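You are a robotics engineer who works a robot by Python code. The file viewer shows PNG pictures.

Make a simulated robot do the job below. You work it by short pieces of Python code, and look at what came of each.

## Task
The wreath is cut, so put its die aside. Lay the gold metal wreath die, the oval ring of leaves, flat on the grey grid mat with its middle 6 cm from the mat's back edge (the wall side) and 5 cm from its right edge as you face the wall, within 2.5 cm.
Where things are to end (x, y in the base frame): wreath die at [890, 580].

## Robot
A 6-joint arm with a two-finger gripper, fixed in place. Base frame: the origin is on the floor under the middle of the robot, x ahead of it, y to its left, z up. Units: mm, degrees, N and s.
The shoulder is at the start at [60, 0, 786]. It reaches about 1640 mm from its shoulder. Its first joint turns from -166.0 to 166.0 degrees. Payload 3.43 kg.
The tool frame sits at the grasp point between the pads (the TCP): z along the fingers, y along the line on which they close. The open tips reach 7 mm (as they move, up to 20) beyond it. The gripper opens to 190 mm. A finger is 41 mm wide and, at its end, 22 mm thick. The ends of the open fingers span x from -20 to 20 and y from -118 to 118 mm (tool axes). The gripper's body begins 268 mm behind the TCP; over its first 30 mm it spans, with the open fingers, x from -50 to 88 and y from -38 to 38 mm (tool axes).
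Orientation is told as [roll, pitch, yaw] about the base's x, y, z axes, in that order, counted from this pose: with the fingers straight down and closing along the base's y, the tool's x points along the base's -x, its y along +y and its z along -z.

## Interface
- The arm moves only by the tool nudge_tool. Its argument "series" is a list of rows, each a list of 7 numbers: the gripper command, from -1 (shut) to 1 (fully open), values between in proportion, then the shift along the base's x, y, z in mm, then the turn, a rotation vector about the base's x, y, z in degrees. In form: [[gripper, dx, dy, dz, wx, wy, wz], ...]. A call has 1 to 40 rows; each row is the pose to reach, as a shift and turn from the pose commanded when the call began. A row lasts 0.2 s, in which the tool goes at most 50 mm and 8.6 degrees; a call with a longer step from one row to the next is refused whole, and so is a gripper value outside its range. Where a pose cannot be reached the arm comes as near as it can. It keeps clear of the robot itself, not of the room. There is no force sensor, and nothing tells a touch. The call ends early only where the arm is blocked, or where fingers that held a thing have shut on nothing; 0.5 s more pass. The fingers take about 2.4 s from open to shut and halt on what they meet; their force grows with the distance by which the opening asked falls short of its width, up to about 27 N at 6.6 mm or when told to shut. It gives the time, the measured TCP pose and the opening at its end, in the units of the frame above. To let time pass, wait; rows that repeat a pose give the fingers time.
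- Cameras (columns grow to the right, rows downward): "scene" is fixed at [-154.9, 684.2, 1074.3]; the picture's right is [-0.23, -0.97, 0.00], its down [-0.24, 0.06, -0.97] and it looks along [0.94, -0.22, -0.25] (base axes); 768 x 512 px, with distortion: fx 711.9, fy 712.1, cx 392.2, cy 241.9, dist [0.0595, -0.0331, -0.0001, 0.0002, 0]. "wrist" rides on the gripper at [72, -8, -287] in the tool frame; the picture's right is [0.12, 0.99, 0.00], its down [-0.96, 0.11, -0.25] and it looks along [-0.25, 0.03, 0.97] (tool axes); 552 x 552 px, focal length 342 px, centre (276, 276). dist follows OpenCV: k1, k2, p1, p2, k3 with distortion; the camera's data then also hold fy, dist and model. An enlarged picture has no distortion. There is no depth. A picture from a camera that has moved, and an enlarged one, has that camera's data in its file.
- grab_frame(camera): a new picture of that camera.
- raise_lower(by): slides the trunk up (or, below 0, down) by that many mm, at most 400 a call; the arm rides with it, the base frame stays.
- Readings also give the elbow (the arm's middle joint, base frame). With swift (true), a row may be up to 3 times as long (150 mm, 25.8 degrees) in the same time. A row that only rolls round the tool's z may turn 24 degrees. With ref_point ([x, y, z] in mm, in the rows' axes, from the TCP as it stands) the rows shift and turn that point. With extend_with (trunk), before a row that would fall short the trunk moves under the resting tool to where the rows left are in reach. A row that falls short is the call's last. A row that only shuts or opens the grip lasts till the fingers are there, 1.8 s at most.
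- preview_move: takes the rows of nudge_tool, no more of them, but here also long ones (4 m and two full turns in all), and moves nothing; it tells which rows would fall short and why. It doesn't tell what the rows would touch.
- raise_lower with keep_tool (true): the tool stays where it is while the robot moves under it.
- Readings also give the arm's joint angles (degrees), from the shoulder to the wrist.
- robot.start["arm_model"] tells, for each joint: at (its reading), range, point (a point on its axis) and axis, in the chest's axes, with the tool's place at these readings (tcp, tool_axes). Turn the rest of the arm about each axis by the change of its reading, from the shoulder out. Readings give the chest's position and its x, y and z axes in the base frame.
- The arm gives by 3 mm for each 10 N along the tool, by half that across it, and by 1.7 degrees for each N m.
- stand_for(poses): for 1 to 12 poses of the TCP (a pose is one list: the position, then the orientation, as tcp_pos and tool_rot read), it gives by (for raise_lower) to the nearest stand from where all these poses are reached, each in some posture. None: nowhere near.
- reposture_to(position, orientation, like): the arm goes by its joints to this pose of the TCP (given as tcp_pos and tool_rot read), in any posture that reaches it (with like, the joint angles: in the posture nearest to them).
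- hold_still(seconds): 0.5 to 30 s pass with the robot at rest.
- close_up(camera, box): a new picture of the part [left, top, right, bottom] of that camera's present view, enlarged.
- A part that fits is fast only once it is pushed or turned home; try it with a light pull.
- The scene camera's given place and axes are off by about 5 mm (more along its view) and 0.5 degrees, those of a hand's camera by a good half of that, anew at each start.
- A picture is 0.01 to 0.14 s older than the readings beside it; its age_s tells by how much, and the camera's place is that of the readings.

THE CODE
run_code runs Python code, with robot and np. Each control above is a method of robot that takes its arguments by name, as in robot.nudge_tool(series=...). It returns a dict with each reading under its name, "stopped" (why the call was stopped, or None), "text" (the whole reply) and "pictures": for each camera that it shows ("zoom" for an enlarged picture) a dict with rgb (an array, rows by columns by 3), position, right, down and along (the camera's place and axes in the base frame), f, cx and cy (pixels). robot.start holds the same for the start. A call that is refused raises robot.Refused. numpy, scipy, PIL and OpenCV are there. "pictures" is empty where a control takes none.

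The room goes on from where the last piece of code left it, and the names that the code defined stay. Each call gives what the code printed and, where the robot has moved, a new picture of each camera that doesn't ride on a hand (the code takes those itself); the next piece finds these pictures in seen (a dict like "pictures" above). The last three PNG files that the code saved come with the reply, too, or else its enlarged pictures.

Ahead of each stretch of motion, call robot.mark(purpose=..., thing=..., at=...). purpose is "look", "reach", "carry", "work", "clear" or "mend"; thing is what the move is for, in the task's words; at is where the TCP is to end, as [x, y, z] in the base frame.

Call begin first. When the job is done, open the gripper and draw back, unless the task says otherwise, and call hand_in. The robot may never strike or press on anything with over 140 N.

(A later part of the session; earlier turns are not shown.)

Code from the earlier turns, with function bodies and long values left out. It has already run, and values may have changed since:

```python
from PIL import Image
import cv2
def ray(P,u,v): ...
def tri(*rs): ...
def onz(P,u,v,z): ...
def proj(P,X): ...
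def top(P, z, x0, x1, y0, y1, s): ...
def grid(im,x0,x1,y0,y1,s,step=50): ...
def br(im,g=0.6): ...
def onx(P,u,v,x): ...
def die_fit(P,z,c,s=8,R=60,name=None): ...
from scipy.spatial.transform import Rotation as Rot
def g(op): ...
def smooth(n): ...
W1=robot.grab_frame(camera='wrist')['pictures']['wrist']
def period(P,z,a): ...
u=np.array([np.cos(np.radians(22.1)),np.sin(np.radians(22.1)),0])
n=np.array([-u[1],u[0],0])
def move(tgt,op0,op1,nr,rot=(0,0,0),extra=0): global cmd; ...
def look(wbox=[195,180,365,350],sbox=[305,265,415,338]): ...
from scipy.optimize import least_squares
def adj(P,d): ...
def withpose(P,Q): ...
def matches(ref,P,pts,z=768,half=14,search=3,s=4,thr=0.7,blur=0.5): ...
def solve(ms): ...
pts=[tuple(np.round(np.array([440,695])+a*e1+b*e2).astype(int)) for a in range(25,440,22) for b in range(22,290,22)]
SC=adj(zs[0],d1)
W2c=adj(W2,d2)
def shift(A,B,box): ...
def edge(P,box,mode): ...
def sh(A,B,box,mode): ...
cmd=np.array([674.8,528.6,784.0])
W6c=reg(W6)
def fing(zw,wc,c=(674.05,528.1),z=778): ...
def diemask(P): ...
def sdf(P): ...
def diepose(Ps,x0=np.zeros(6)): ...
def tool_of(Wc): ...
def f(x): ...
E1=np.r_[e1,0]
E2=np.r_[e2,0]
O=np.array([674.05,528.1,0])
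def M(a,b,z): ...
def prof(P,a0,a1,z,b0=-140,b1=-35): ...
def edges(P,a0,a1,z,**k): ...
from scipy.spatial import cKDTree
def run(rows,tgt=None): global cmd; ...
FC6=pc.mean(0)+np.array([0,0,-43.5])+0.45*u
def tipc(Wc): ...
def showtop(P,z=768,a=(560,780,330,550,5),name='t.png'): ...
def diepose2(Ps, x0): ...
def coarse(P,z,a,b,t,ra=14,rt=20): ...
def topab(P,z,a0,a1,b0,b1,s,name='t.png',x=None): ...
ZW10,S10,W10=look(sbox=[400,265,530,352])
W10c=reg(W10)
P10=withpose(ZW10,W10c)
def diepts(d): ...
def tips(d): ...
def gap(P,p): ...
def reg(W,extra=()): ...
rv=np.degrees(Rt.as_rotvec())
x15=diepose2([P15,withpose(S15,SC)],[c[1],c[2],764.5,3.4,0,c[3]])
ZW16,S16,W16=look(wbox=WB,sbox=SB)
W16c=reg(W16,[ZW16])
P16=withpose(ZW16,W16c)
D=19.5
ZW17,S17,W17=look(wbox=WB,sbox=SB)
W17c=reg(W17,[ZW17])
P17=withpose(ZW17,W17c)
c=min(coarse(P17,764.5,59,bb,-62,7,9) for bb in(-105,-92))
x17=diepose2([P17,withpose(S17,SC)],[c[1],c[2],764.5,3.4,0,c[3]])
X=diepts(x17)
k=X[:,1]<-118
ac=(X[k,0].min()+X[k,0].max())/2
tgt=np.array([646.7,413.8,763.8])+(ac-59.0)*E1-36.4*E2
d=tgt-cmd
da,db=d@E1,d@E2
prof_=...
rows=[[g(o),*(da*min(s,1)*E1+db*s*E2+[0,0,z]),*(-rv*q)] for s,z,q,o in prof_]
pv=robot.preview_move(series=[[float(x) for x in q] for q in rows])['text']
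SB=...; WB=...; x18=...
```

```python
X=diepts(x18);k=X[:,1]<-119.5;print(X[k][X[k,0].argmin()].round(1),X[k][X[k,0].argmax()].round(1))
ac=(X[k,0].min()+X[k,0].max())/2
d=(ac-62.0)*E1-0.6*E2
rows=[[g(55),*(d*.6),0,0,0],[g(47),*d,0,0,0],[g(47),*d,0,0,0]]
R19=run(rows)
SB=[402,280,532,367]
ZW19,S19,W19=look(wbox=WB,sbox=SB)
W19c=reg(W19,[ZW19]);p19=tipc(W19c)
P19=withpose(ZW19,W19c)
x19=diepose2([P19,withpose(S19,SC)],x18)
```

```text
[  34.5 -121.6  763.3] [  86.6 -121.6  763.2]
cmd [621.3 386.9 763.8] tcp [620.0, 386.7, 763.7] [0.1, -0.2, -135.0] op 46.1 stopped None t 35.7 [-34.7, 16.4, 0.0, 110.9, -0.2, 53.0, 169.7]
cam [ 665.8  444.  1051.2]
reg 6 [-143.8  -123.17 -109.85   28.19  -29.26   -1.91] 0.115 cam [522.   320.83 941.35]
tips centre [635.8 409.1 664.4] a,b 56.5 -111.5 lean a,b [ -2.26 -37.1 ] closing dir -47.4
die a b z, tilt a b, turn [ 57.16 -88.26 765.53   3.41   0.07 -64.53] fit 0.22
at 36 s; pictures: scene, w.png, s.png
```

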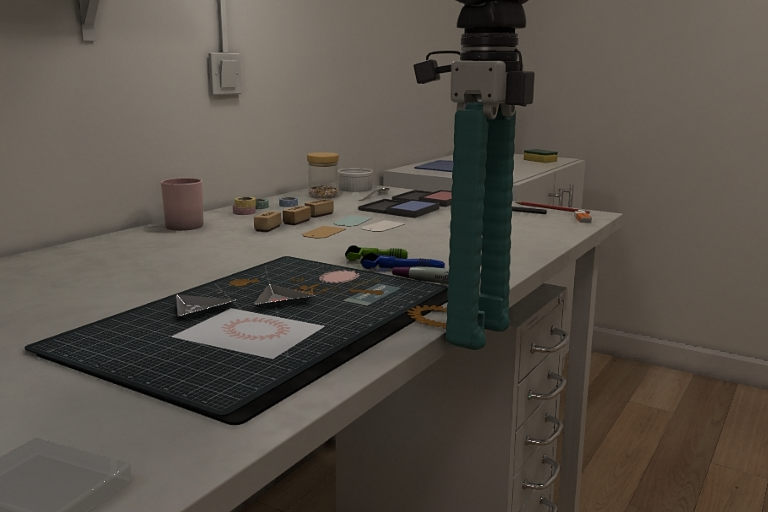

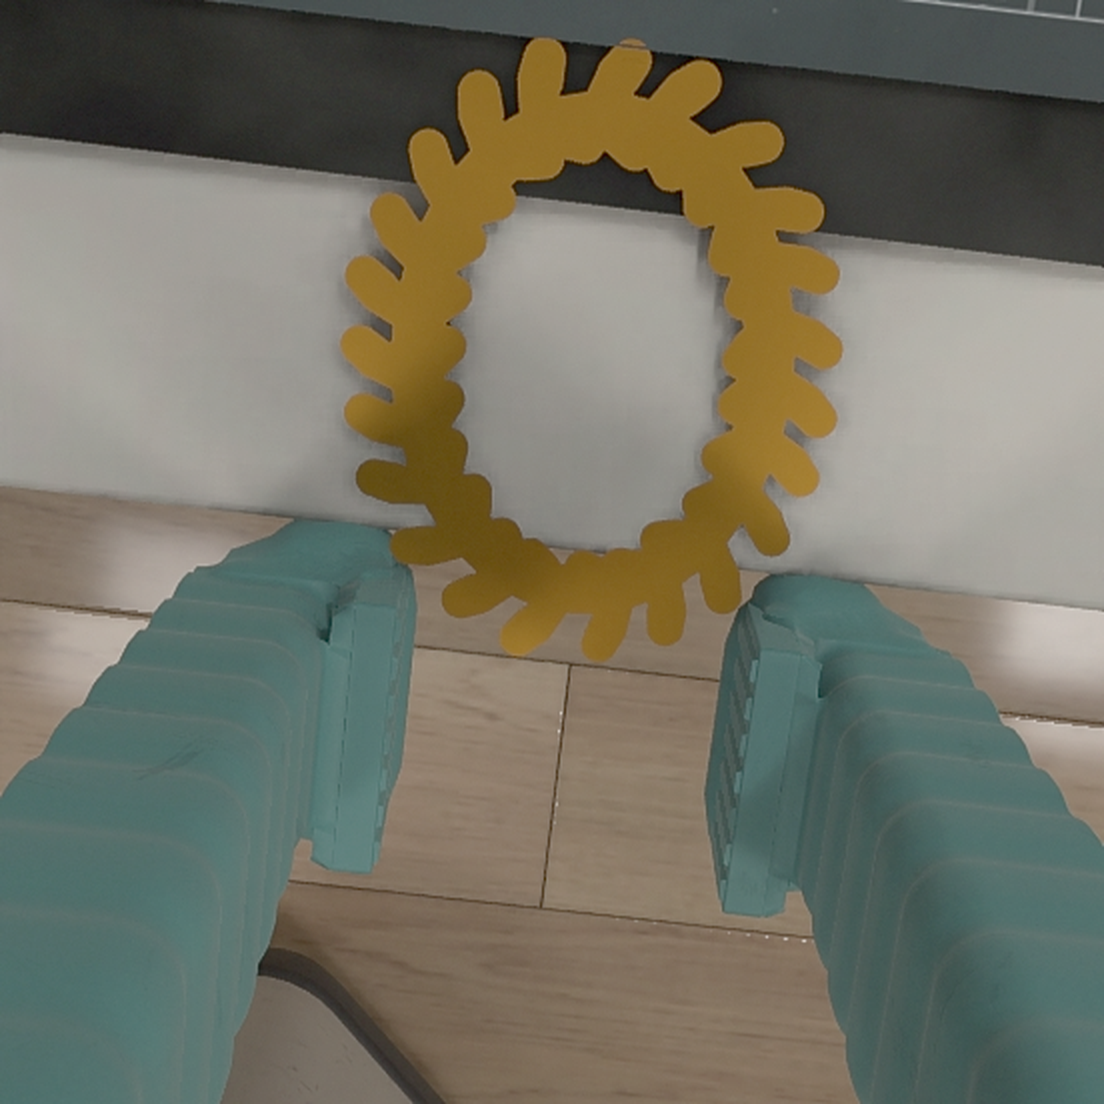

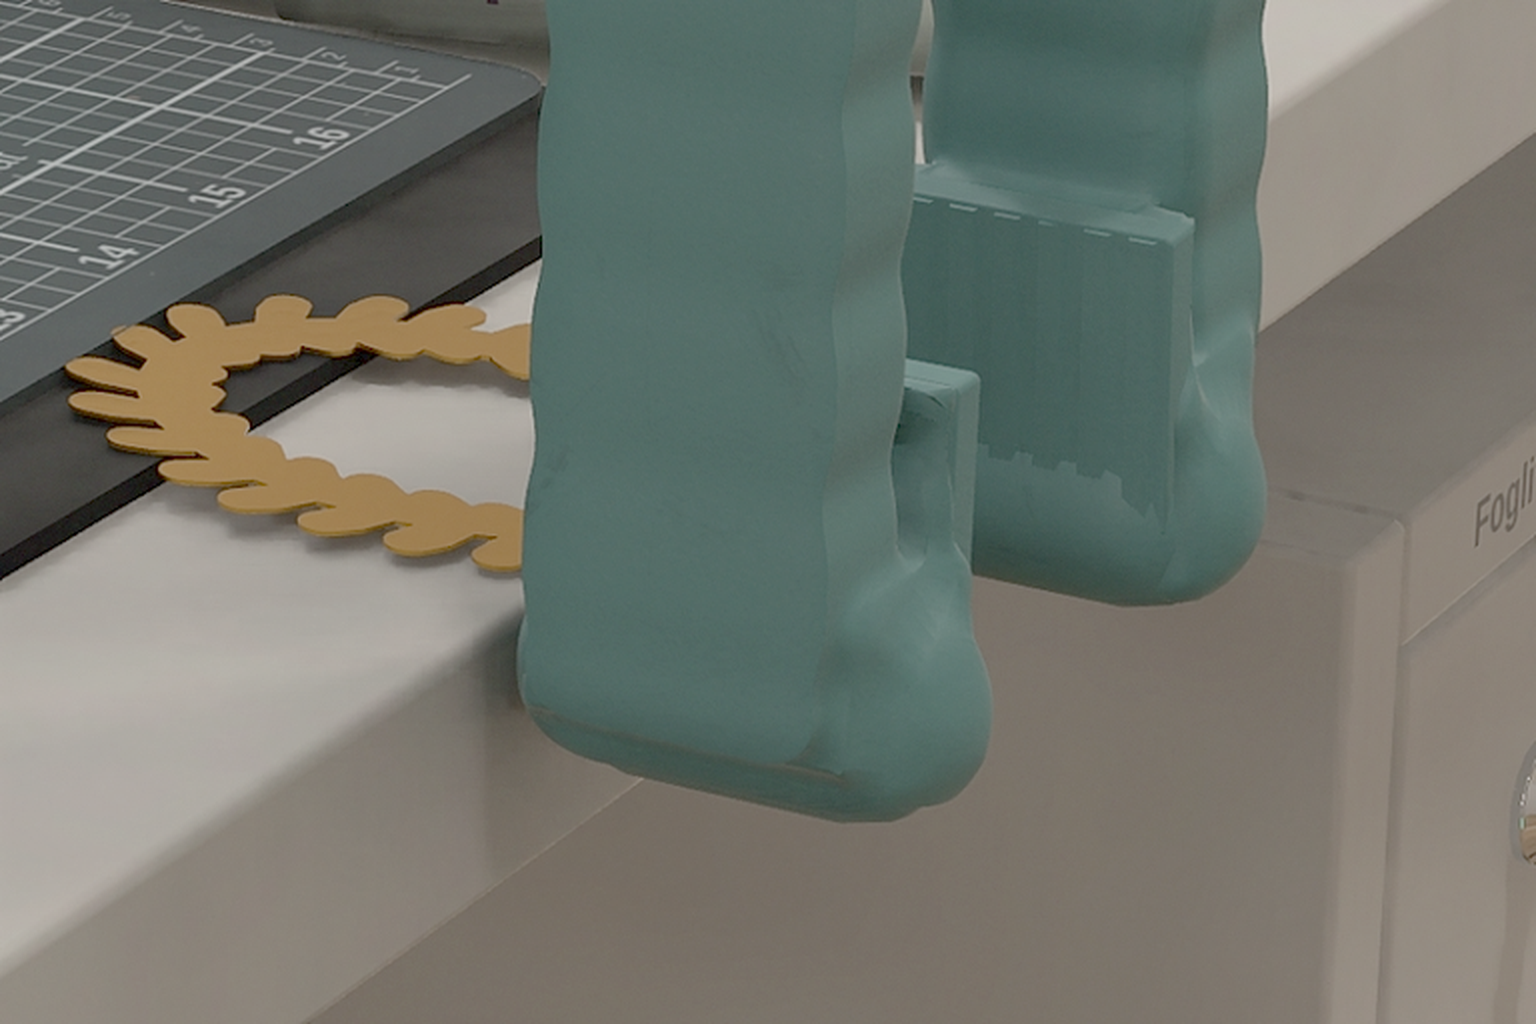

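```python
zs2=[withpose(robot.close_up(camera='scene',box=b)['pictures']['zoom'],SC) for b in ([20,290,220,423],[130,290,330,423],[130,240,310,360],[260,245,440,365])]
def moved(P,m):
    Rm=Rot.from_rotvec([0,0,np.radians(m[2])]);Q=dict(P)
    Q['position']=Rm.apply(np.array(P['position'])-O)+O+m[0]*E1+m[1]*E2
    for k in('right','down','along'):Q[k]=Rm.apply(P[k])
    return Q
W1o=W1
mm=np.array([0,3.0,0.3])
for it in range(3):
    ref=moved(W1o,mm)
    ms=sum([matches(ref,q,pts) for q in zs2],[])
    Xa=np.array([m_[0] for m_ in ms],float);Xb=np.array([onz(m_[2],*m_[1],768) for m_ in ms])
    r=least_squares(lambda m:(Rot.from_rotvec([0,0,np.radians(m[2])]).apply(Xa-O)+O+m[0]*E1+m[1]*E2-Xb)[:,:2].ravel(),np.zeros(3),loss='soft_l1',f_scale=0.2)
    mm=mm+r.x;print(len(ms),mm.round(2),np.median(abs(r.fun)).round(2))
W1=moved(W1o,mm)
pts2=[tuple(np.round(M(a_,b_,0)[:2]).astype(int)) for a_ in range(-200,155,14) for b_ in range(-29,114,14)]
W19c=reg(W19,[ZW19]);p19=tipc(W19c)
P19=withpose(ZW19,W19c)
x19=diepose2([P19,withpose(S19,SC)],[59,-88.2,765.3,3.4,0,-64.5])
X=diepts(x19);print(X[X[:,1].argmin()],X[X[:,1].argmax()])
topab(P19,765,0,130,-170,-30,6,x=x19)
# arm model
AM=robot.start['arm_model'];CH=np.array([0.1,0.3,786.6])
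def fk(q):
    p=np.array(AM['tcp'],float);Rm=np.array(AM['tool_axes'],float).T
    for j in range(6,-1,-1):
        ax=np.array(AM['axis'][j],float)
        if not ax.any():continue
        Rj=Rot.from_rotvec(ax/np.linalg.norm(ax)*np.radians(q[j]-AM['at'][j])).as_matrix();c=np.array(AM['point'][j])
        p=c+Rj@(p-c);Rm=Rj@Rm
    return p+CH,Rm
def ik(p,Rm,q0):
    idx=[0,1,3,4,5,6]
    def f(x):
        q=np.zeros(7);q[idx]=x;pp,RR=fk(q)
        return np.r_[pp-p,500*Rot.from_matrix(RR@Rm.T).as_rotvec(),0.02*(x-np.array(q0)[idx])]
    r=least_squares(f,np.array(q0)[idx]);q=np.zeros(7);q[idx]=r.x;return q
print(fk(R19['joint angles']))
def toolR(psi,beta):
    h=np.array([np.cos(np.radians(psi)),np.sin(np.radians(psi)),0]);b_=np.radians(beta)
    z=h*np.cos(b_)-np.array([0,0,np.sin(b_)]);y=h*np.sin(b_)+np.array([0,0,np.cos(b_)])
    return np.array([np.cross(y,z),y,z]).T
for be in(40,45,50,60,65):
    for p in(M(59,-112,768),M(59,-98,812),np.array([860,560,830.])):
        az=np.degrees(np.arctan2(p[1],p[0]-60))
        print(be,p.round(0),ik(p,toolR(az,be),[-az,10,0,130,0,0,90]).round(1))
```

```text
160 [1.18 2.58 0.44] 0.12
180 [1.23 2.6  0.44] 0.15
180 [1.23 2.61 0.44] 0.15
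Traceback (most recent call last):
  File "code39", line 17, in <module>
    W19c=reg(W19,[ZW19]);p19=tipc(W19c)
  File "code32", line 10, in reg
    d,e=solve(ms);Wc=adj(W,d)
        ~~~~~^^^^
  File "code12", line 29, in solve
    r=least_squares(f,np.zeros(6),loss='soft_l1',f_scale=0.2)
  File "code12", line 28, in f
    def f(d): return np.concatenate([(proj(adj(P,d),X)[0]-uv)*700/P['f'] for X,uv,P in ms])
                     ~~~~~~~~~~~~~~^^^^^^^^^^^^^^^^^^^^^^^^^^^^^^^^^^^^^^^^^^^^^^^^^^^^^^^^
ValueError: need at least one array to concatenate
at 36 s; pictures: 133_zoom.png, 134_zoom.png, 135_zoom.png
```

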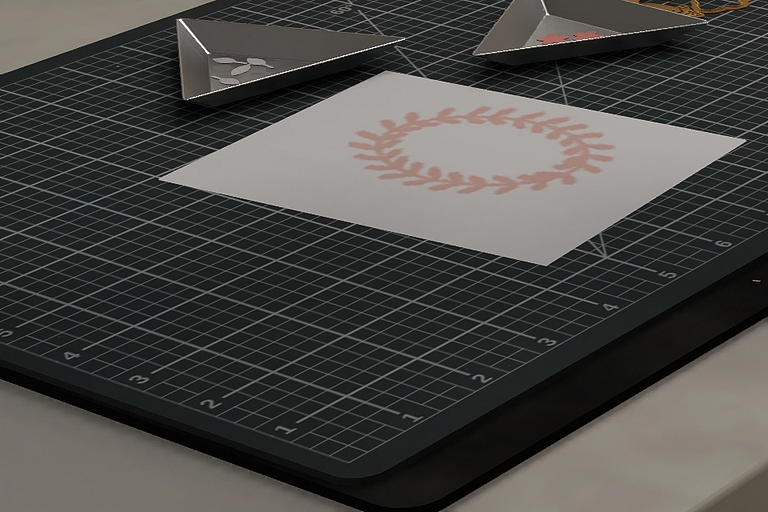

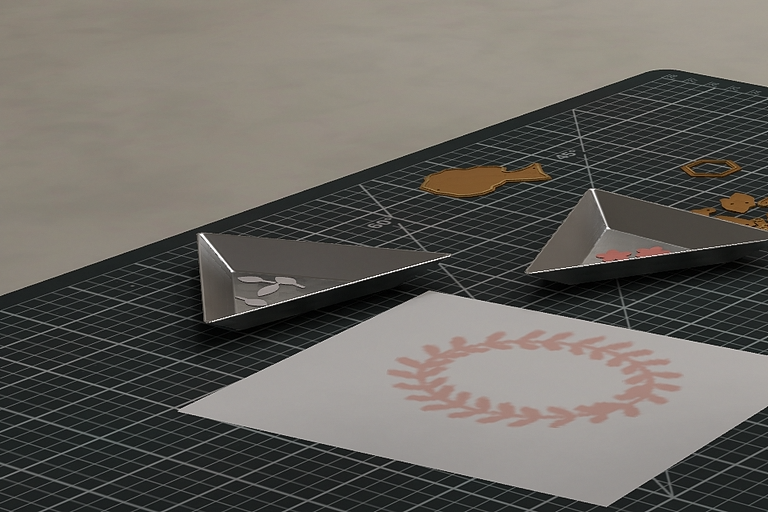

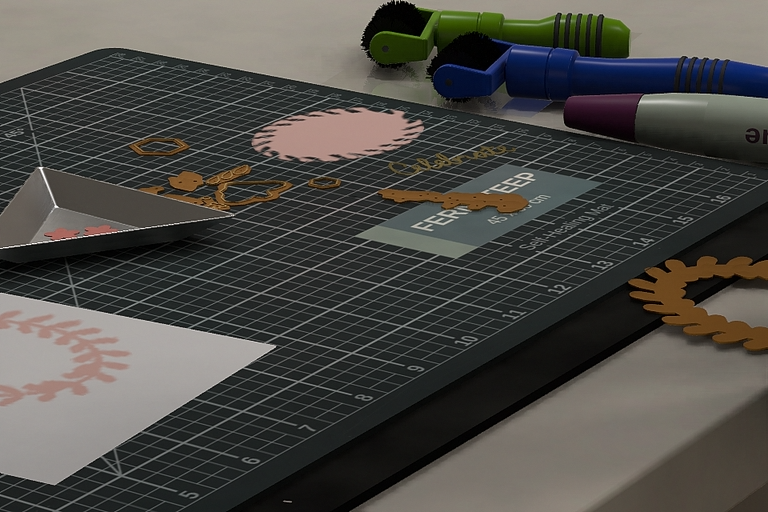

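```python
def reg(W,extra=(),guess=None):
    W0_=W if guess is None else withpose(W,guess)
    best=None
    for dd in[(0,0),(-2.5,0),(2.5,0),(0,2.5),(0,-2.5),(-2.5,2.5),(-2.5,-2.5),(2.5,2.5),(2.5,-2.5)]:
        Wg=adj(W0_,np.r_[dd,0,0,0,0.]);ms=matches(W1,Wg,pts2[::2],half=11,thr=0.8)
        if best is None or len(ms)>len(best[0]):best=(ms,Wg)
    d,e=solve(best[0]);Wc=adj(best[1],d)
    ms=matches(W1,Wc,pts2,half=9,search=2,thr=0.8)
    for Z_ in extra: ms+=matches(W1,withpose(Z_,Wc),pts2,half=9,search=2,thr=0.8)
    d2,e=solve(ms);Wc=adj(Wc,d2)
    print('reg',len(ms),(Wc['position']-W['position']).round(2),round(e,3),'cam',Wc['position'].round(2));return Wc
W19c=reg(W19,[ZW19]);p19=tipc(W19c)
P19=withpose(ZW19,W19c)
x19=diepose2([P19,withpose(S19,SC)],[58,-88.2,765.3,3.4,0,-64.5])
X=diepts(x19);print(X[X[:,1].argmin()],X[X[:,1].argmax()])
topab(P19,763,0,130,-170,-30,6,x=x19)
AM=robot.start['arm_model'];CH=np.array([0.1,0.3,786.6])
def fk(q):
    p=np.array(AM['tcp'],float);Rm=np.array(AM['tool_axes'],float).T
    for j in range(6,-1,-1):
        ax=np.array(AM['axis'][j],float)
        if not ax.any():continue
        Rj=Rot.from_rotvec(ax/np.linalg.norm(ax)*np.radians(q[j]-AM['at'][j])).as_matrix();c=np.array(AM['point'][j])
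        p=c+Rj@(p-c);Rm=Rj@Rm
    return p+CH,Rm
def ik(p,Rm,q0):
    idx=[0,1,3,4,5,6]
    def f(x):
        q=np.zeros(7);q[idx]=x;pp,RR=fk(q)
        return np.r_[pp-p,500*Rot.from_matrix(RR@Rm.T).as_rotvec(),0.02*(x-np.array(q0)[idx])]
    r=least_squares(f,np.array(q0,float)[idx]);q=np.zeros(7);q[idx]=r.x;return q
print(fk(R19['joint angles']))
def toolR(psi,beta):
    h=np.array([np.cos(np.radians(psi)),np.sin(np.radians(psi)),0]);b_=np.radians(beta)
    z=h*np.cos(b_)-np.array([0,0,np.sin(b_)]);y=h*np.sin(b_)+np.array([0,0,np.cos(b_)])
    return np.array([np.cross(y,z),y,z]).T
for be in(40,45,50,60,65):
    for p in(M(59,-118,768),M(59,-104,812),np.array([860,560,830.])):
        az=np.degrees(np.arctan2(p[1],p[0]-60))
        print(be,p.round(0),ik(p,toolR(az,be),[-az,10,0,130,0,0,90]).round(1))
```

```text
reg 81 [-2.7  -0.   -1.15] 0.085 cam [ 663.1   444.   1050.05]
tips centre [618.5 386.6 746.5] a,b 60.1 -139.6 lean a,b [-0.07  0.32] closing dir -44.9
die a b z, tilt a b, turn [ 57.74 -88.07 765.33   3.38   0.05 -64.47] fit 0.56
[  51.8229453  -131.30787419  762.78286083] [ 58.61675531 -43.8435272  767.94598769]
(array([619.54440524, 386.05782914, 764.57435472]), array([[ 0.70562385,  0.70858161, -0.0027153 ],
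       [ 0.70856591, -0.70562733, -0.00497102],
       [-0.00543822,  0.0015837 , -0.999984  ]]))
40 [633. 403. 768.] [-35.1   6.8   0.  149.3   0.  -26.1  90. ]
40 [643. 413. 812.] [-35.3   3.2   0.  145.2   0.1 -18.4  89.9]
40 [860. 560. 830.] [-35.   19.    0.  118.2   0.1  -7.2  89.9]
45 [633. 403. 768.] [-35.1   5.6   0.  145.4   0.1 -16.   89.9]
45 [643. 413. 812.] [-35.3   2.7   0.  141.2   0.1  -8.9  89.9]
45 [860. 560. 830.] [-35.   19.1   0.  114.1  -0.5   1.8  90.5]
50 [633. 403. 768.] [-35.1   5.2   0.  141.4   0.2  -6.5  89.8]
50 [643. 413. 812.] [-35.3   2.7   0.  137.2  -0.8   0.1  90.8]
50 [860. 560. 830.] [-35.   19.7   0.  109.7  -0.1  10.6  90.1]
60 [633. 403. 768.] [-35.1   6.1   0.  133.2  -0.1  10.6  90.1]
60 [643. 413. 812.] [-35.3   4.4   0.  129.   -0.1  16.6  90.1]
60 [860. 560. 830.] [-35.   22.2   0.  100.3  -0.   27.6  90. ]
65 [633. 403. 768.] [-35.1   7.3   0.  129.1  -0.1  18.6  90.1]
65 [643. 413. 812.] [-35.3   5.8   0.  124.9  -0.   24.3  90. ]
65 [860. 560. 830.] [-35.   23.9   0.   95.2  -0.   35.8  90. ]
at 36 s; pictures: t.png
```

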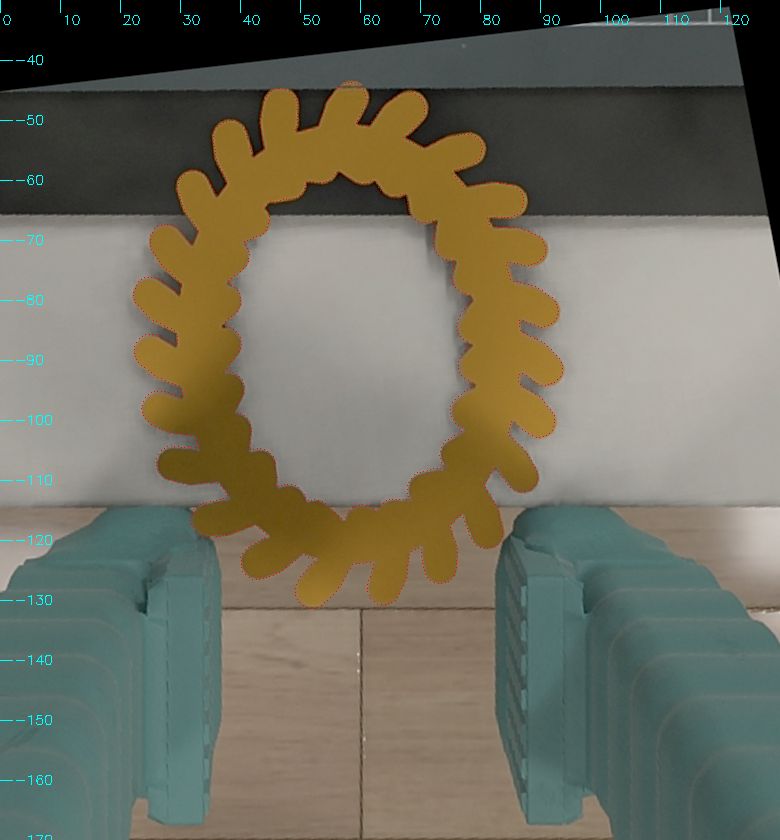

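```python
from scipy.spatial.transform import Slerp
from scipy.interpolate import PchipInterpolator
def toolpose(Wc):
    A=np.array([Wc[k] for k in('right','down','along')]).T
    A6=np.array([W6c[k] for k in('right','down','along')]).T;A0=np.array([W2c[k] for k in('right','down','along')]).T
    p=Wc['position']+A@np.linalg.inv(A6)@(FC6-W6c['position'])
    Rm=Rot.from_matrix(A@np.linalg.inv(A0)@np.array([n,u,[0,0,-1]]).T).as_matrix()
    return p-19.65*Rm[:,2],Rm
def fingerpts(T_,Rm,op):
    out=[]
    for sg in(-1,1):
        yc=op/2+11;zc=9-(yc-26.5)**2/538;dl=(yc-39)/269
        loc=[]
        for th in np.radians(np.arange(0,360,15)):
            for xx,rr in[(-24,0),(-22,6.3),(-18,9.8),(-13,11),(-6,11),(0,11),(6,11),(13,11),(18,9.8),(22,6.3),(24,0)]:
                loc.append((xx,rr*np.cos(th),rr*np.sin(th)))
        for s_ in np.arange(2,60,2.5):
            for xx in np.linspace(-19,19,9):
                loc.append((xx,20.8,-s_))
                if s_<33:loc.append((xx,-10.3,-s_))
        loc=np.array(loc);y=yc+loc[:,1]*np.cos(dl)+loc[:,2]*np.sin(dl);z=zc-loc[:,1]*np.sin(dl)+loc[:,2]*np.cos(dl)
        out.append(T_+np.c_[loc[:,0],sg*y,z]@Rm.T)
    return out
def ab(P): P=np.atleast_2d(P)-O;return np.c_[P@E1,P@E2,P[:,2]]
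def clear(T_,Rm,op,DX):
    o=[]
    for F in fingerpts(T_,Rm,op):
        Q=ab(F)
        dt=min(np.hypot(np.maximum(b0-Q[:,1],0),np.maximum(Q[:,2]-z0,0)).min() for b0,z0 in[(-114.9,762.9),(-65.1,765.8),(-44.8,768)])
        o+=[dt,cKDTree(DX).query(Q)[0].min()]
    return np.round(o,1)
T19,Rm19=toolpose(W19c);print(ab(T19),Rm19.round(3))
Rg=toolR(42,60)
def tcp_for(Cl,op,Rm): yc=op/2+11;return Cl-Rm[:,2]*(9-(yc-26.5)**2/538)+Rm[:,1]*yc
Tend=tcp_for(M(55.5,-139.5,745),52,Rg);print(ab(Tend))
T0=T19+0.8*E2
key=PchipInterpolator([0,0.2,0.45,0.75,1],[T0,M(59.5,-143,777),M(58,-138,791),M(57,-122,785),Tend])
N=15;rows=[];DX=diepts(x19);q=R19['joint angles']
for i in range(1,N+1):
    t_=i/N;s=t_*t_*(3-2*t_);sr=np.interp(t_,[0,0.08,0.8,0.9,1],[0,0.04,0.95,1,1])
    T_=key(0.5*s+0.5*t_)
    Rm=toolR(35+7*sr,90-30*sr)@Rot.from_rotvec([0,0,np.radians(79.9*(1-sr))]).as_matrix()
    op=47+5*min(1,i/1)
    q=ik(T_,Rm,q)
    rows.append([g(op),*(T_-T0),*np.degrees(Rot.from_matrix(Rm@(toolR(35,90)@Rot.from_rotvec([0,0,np.radians(79.9)]).as_matrix()).T).as_rotvec())])
    print(i,ab(T_)[0].round(1),clear(T_,Rm,op,DX),q.round(0))
print(robot.preview_move(series=[[float(x) for x in q] for q in rows])['text'])
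print([round(np.degrees((Rot.from_rotvec(np.radians(b[4:]))*Rot.from_rotvec(np.radians(a[4:])).inv()).magnitude()),1) for a,b in zip(rows,rows[1:])])
```

```text
[[  60.09262696 -139.52421107  766.15441265]] [[ 0.706  0.708 -0.003]
 [ 0.708 -0.706 -0.005]
 [-0.006  0.001 -1.   ]]
[[  57.08174655 -111.89988457  771.11675781]]
1 [  60.  -140.2  768.3] [2.9 3.5 0.  2.4] [-35.  16.   0. 112.  -0.  52. 167.]
2 [  59.8 -141.6  771. ] [8.5 8.3 0.  0.5] [-35.  14.   0. 114.   0.  49. 160.]
3 [  59.6 -142.7  774.4] [14.5 14.   0.   0.8] [-35.  13.   0. 115.   0.  46. 153.]
4 [  59.5 -142.9  778.3] [19.3 17.5  0.2  0.6] [-34.  11.   0. 117.   0.  43. 145.]
5 [  59.2 -142.   783.6] [23.7 20.9  6.5  6.2] [-34.  10.   0. 119.   1.  40. 137.]
6 [  58.6 -140.1  788.9] [27.4 23.1 12.2 11.9] [-34.   9.   0. 120.   1.  38. 130.]
7 [  57.9 -137.7  791. ] [28.7 23.6 14.9 14.9] [-34.   8.   0. 122.   2.  34. 121.]
8 [  57.5 -134.1  790.2] [27.6 21.3 16.  14.9] [-34.   7.   0. 124.   3.  31. 113.]
9 [  57.2 -129.2  788.6] [24.9 17.1 16.7 15.1] [-34.   7.   0. 125.   5.  27. 104.]
10 [  57.1 -124.4  786.4] [21.9 11.5 17.1 15.3] [-34.   6.   0. 127.   7.  23.  95.]
11 [  57.  -120.7  784. ] [20.2  7.3 17.2 14.7] [-33.   6.   0. 129.  10.  20.  84.]
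12 [  56.9 -117.7  780.9] [18.3  5.5 16.4 13.9] [-33.   6.   0. 131.  16.  16.  71.]
13 [  57.  -115.2  777.3] [16.1  5.4 13.8 11.3] [-33.   6.   0. 132.  19.  14.  65.]
14 [  57.  -113.3  773.9] [14.3  5.5 10.9  8.3] [-33.   6.   0. 132.  22.  13.  61.]
15 [  57.1 -111.9  771.1] [12.9  5.7  7.9  5.3] [-33.   6.   0. 132.  22.  12.  60.]
every row is in reach
[np.float64(6.8), np.float64(7.7), np.float64(7.7), np.float64(7.7), np.float64(7.7), np.float64(7.7), np.float64(7.7), np.float64(7.7), np.float64(7.7), np.float64(7.7), np.float64(7.7), np.float64(3.0), np.float64(1.5), np.float64(0.0)]
at 36 s; pictures: scene
```

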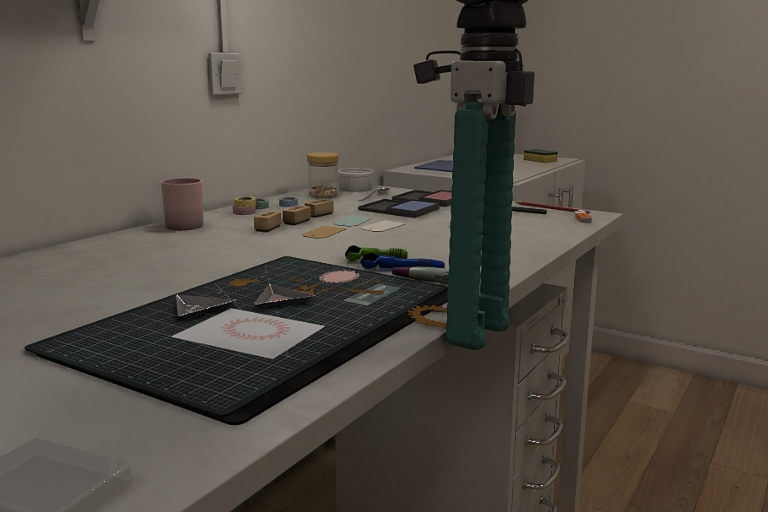

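```python
key=PchipInterpolator([0,0.09,0.22,0.45,0.75,1],[T0,M(59.8,-149,774),M(59,-151,787),M(58,-140,792),M(57,-123,785),Tend])
N=14;rows=[];ok=True
for i in range(1,N+1):
    t_=i/N;s=t_*t_*(3-2*t_);sr=np.interp(t_,[0,0.075,0.83,0.93,1],[0,0.03,0.96,1,1])
    T_=key(0.5*s+0.5*t_)
    Rm=toolR(35+7*sr,90-30*sr)@Rot.from_rotvec([0,0,np.radians(79.9*(1-sr))]).as_matrix()
    rows.append([g(52),*(T_-T0),*np.degrees(Rot.from_matrix(Rm@(toolR(35,90)@Rot.from_rotvec([0,0,np.radians(79.9)]).as_matrix()).T).as_rotvec())])
    c=clear(T_,Rm,52 if i>2 else 47,DX);print(i,c);ok&=c.min()>2
if ok:
    robot.mark(purpose='mend',thing='wreath die',at=[float(x) for x in (cmd+Tend-T0).round(1)])
    R20=run(rows)
    SB=[398,270,548,370];WB=[170,170,390,390]
    ZW20,S20,W20=look(wbox=WB,sbox=SB)
    W20c=reg(W20,[ZW20]);T20,Rm20=toolpose(W20c);print(ab(T20),ab(Tend),np.degrees(Rot.from_matrix(Rm20@Rg.T).as_rotvec()).round(2))
    P20=withpose(ZW20,W20c)
    x20=diepose2([P20,withpose(S20,SC)],x19);print(clear(T20,Rm20,52,diepts(x20)))
```

```text
1 [7.4 5.7 4.6 4.1]
2 [16.4 12.9  5.4  2.6]
3 [24.1 21.4  7.2  5.8]
4 [30.1 26.5 11.7 10. ]
5 [32.1 28.  14.3 13.2]
6 [31.1 26.5 15.8 15.4]
7 [29.3 23.8 16.  15.8]
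8 [26.4 19.9 16.6 15.3]
9 [23.4 14.6 16.6 15. ]
10 [21.   9.6 16.5 14.4]
11 [19.1  6.4 15.7 13.1]
12 [16.7  5.9 13.8 11.3]
13 [14.6  5.7 11.   8.5]
14 [12.9  5.7  7.9  5.3]
cmd [638.1 408.  768.8] tcp [638.9, 407.8, 769.3] [29.9, 0.0, -48.2] op 51.9 stopped None t 39.0 [-32.4, 6.6, 0.0, 132.1, 22.2, 12.6, 60.2]
cam [ 479.2  360.5 1013.6]
reg 103 [1.59 2.09 3.45] 0.266 cam [ 480.79  362.59 1017.05]
[[  58.26303486 -110.34619136  773.98587914]] [[  57.08174655 -111.89988457  771.11675781]] [-0.3   0.33 -0.13]
die a b z, tilt a b, turn [ 58.43 -87.39 765.08   3.26  -0.05 -64.64] fit 0.42
[11.5  3.3  9.6  7.9]
at 39 s; pictures: scene, w.png, s.png
```

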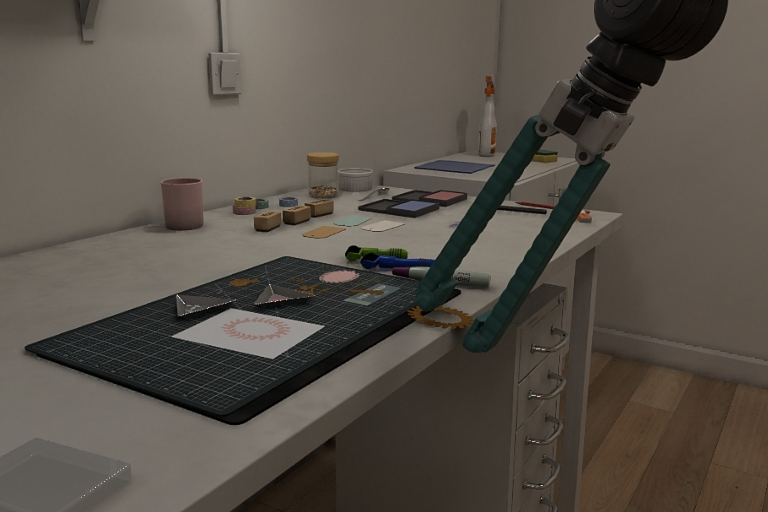

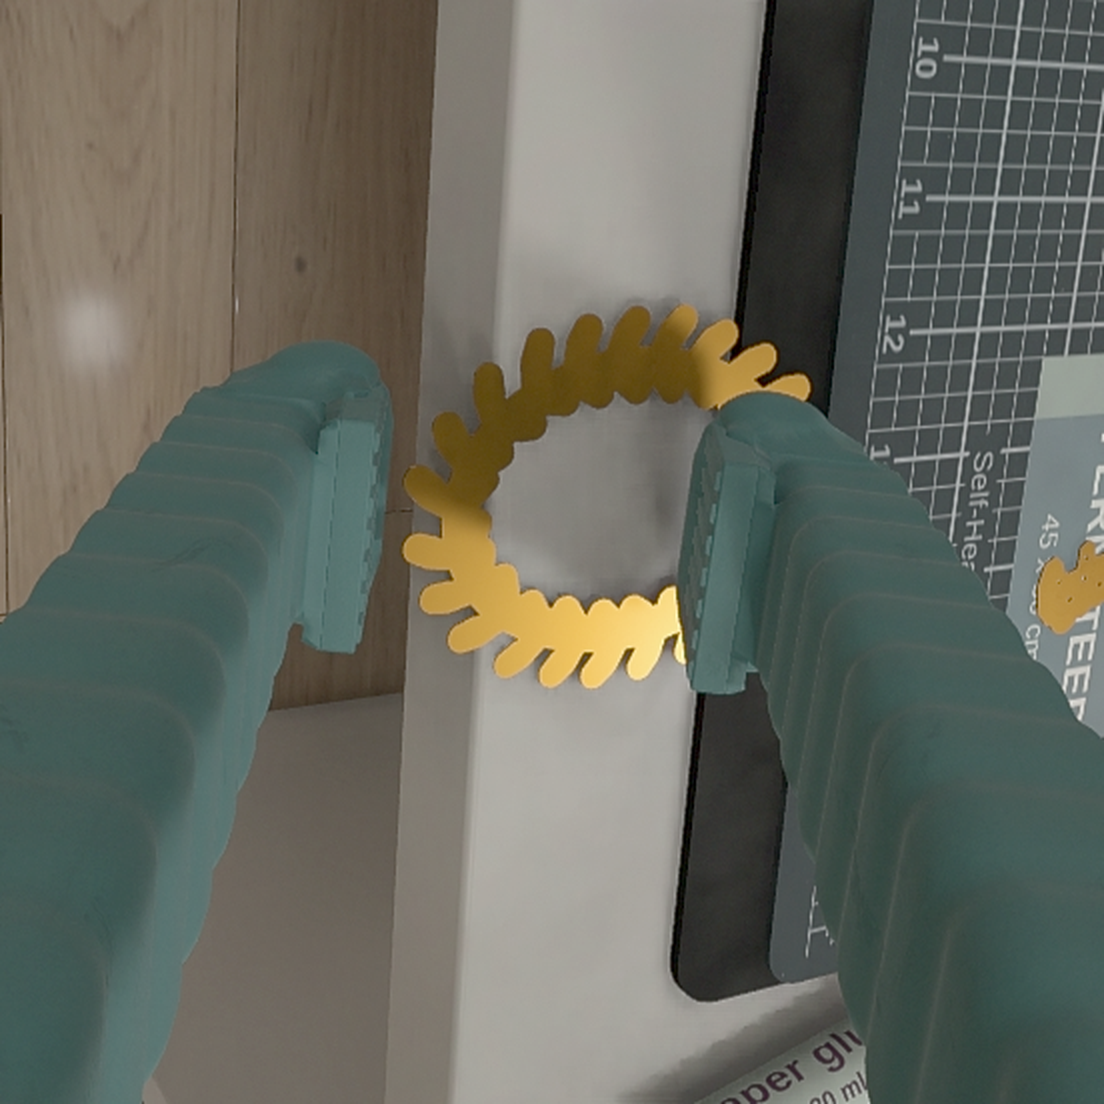

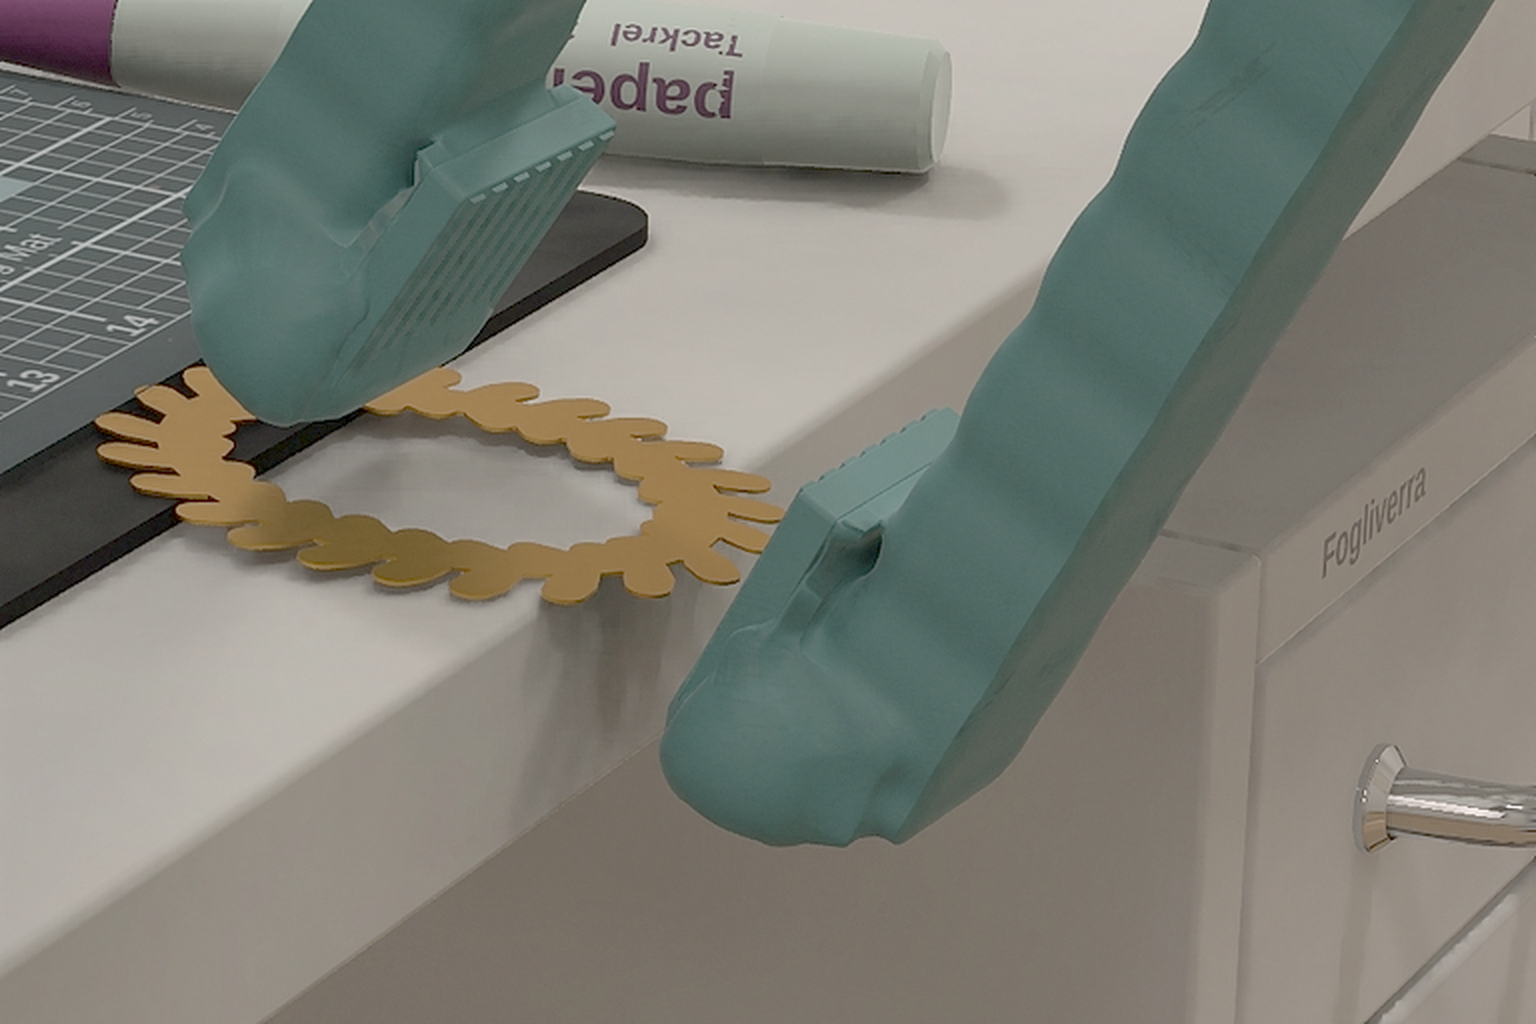

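```python
S20c=withpose(S20,SC)
for w_,s_ in[((722,465),(465,203)),((694,690),(616,128)),((375,424),(802,492))]:
    p,e=tri(ray(P20,w_[0]/2-.25,w_[1]/2-.25),ray(S20c,s_[0]/2-.25,s_[1]/2-.25));print((Rm20.T@(p-T20)).round(1),np.round(e,2))
p,e=tri(ray(P10,675/2-.25,821/2-.25),ray(withpose(S10,SC),846/2-.25,208/2-.25));T_,R_=toolpose(W10c);print((R_.T@(p-T_)).round(1))
im=br(cv2.resize(S20['rgb'],None,fx=2,fy=2,interpolation=cv2.INTER_CUBIC),0.5)
for F in fingerpts(T20,Rm20,52):
    for x,y in proj(S20c,F[:264]):cv2.circle(im,(int(2*x+1),int(2*y+1)),1,(255,0,0),-1)
Image.fromarray(im).save('s.png')
```

```text
[ 18.4  26.2 -23.8] [0.52 0.52]
[-18.8  26.9 -23.3] [0.77 0.77]
[ 18.5 -27.7 -23.9] [0.41 0.41]
[-18.3  20.  -24.5]
at 39 s; pictures: s.png
```

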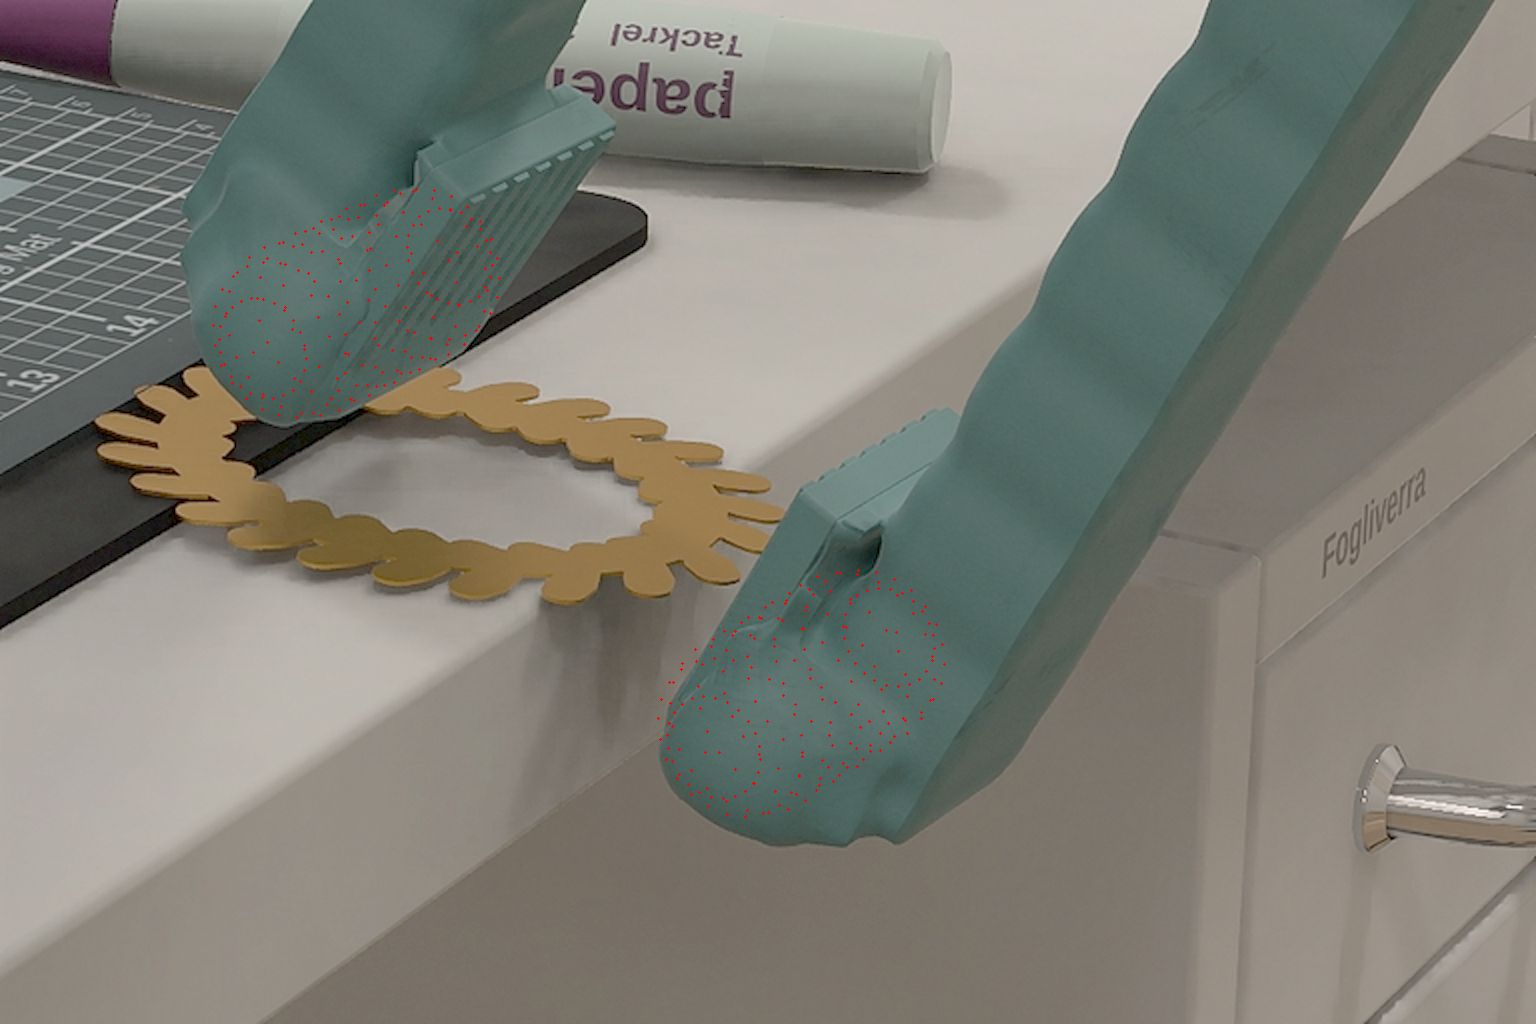

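```python
T20c=T20-0.7*Rg[:,1]+0.7*Rg[:,2]
Cl0=ab(T20c+Rg[:,2]*8.8-Rg[:,1]*37)[0];print(Cl0)
def Cl_of(th,s):
    t_=np.radians(th);Q=np.array([-44.8-0.8*np.sin(max(t_,0))-86.4*np.cos(t_),765.8+86.4*np.sin(t_)])
    return Q+s*np.array([.5,-.866])-10.3*np.array([.866,.5])
rows=[]
for th,s in[(-2.6,11),(1.5,10.8),(8.5,10.4),(17,9.9),(25.5,9.4),(33,9),(38.5,8.7),(41,8.5)]:
    c=Cl_of(th,s);dd=-1.3*E1+(c[0]-0.2-Cl0[1])*E2+[0,0,c[1]-Cl0[2]]
    rows.append([g(52),*dd,0,0,0]);print(c.round(1))
robot.mark(purpose='reach',thing='wreath die',at=[float(x) for x in (cmd+dd).round(1)])
R21=run(rows)
SB=[385,235,535,335]
ZW21,S21,W21=look(wbox=WB,sbox=SB)
W21c=reg(W21,[ZW21],guess=adj(W20c,np.r_[dd,0,0,0]));T21,Rm21=toolpose(W21c);print(ab(T21),ab(T20+dd))
P21=withpose(ZW21,W21c)
```

```text
[  56.66676959 -138.19964606  746.9086378 ]
[-134.5  747.2]
[-134.7  753.6]
[-134.1  764.4]
[-131.6  777.3]
[-127.3  789.7]
[-122.1  799.9]
[-117.5  806.9]
[-115.2  810. ]
cmd [653.2 425.2 831.8] tcp [652.1, 424.7, 832.2] [29.7, 0.1, -48.2] op 51.9 stopped None t 40.9 [-33.1, 4.5, 0.0, 125.7, 12.3, 20.8, 70.9]
cam [ 493.1  377.4 1078.7]
reg 138 [3.81 2.24 0.78] 0.229 cam [ 496.91  379.64 1079.48]
[[ 56.79094482 -86.98350853 836.06330582]] [[ 56.96303486 -87.54810025 837.04974144]]
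at 41 s; pictures: scene, w.png, s.png
```

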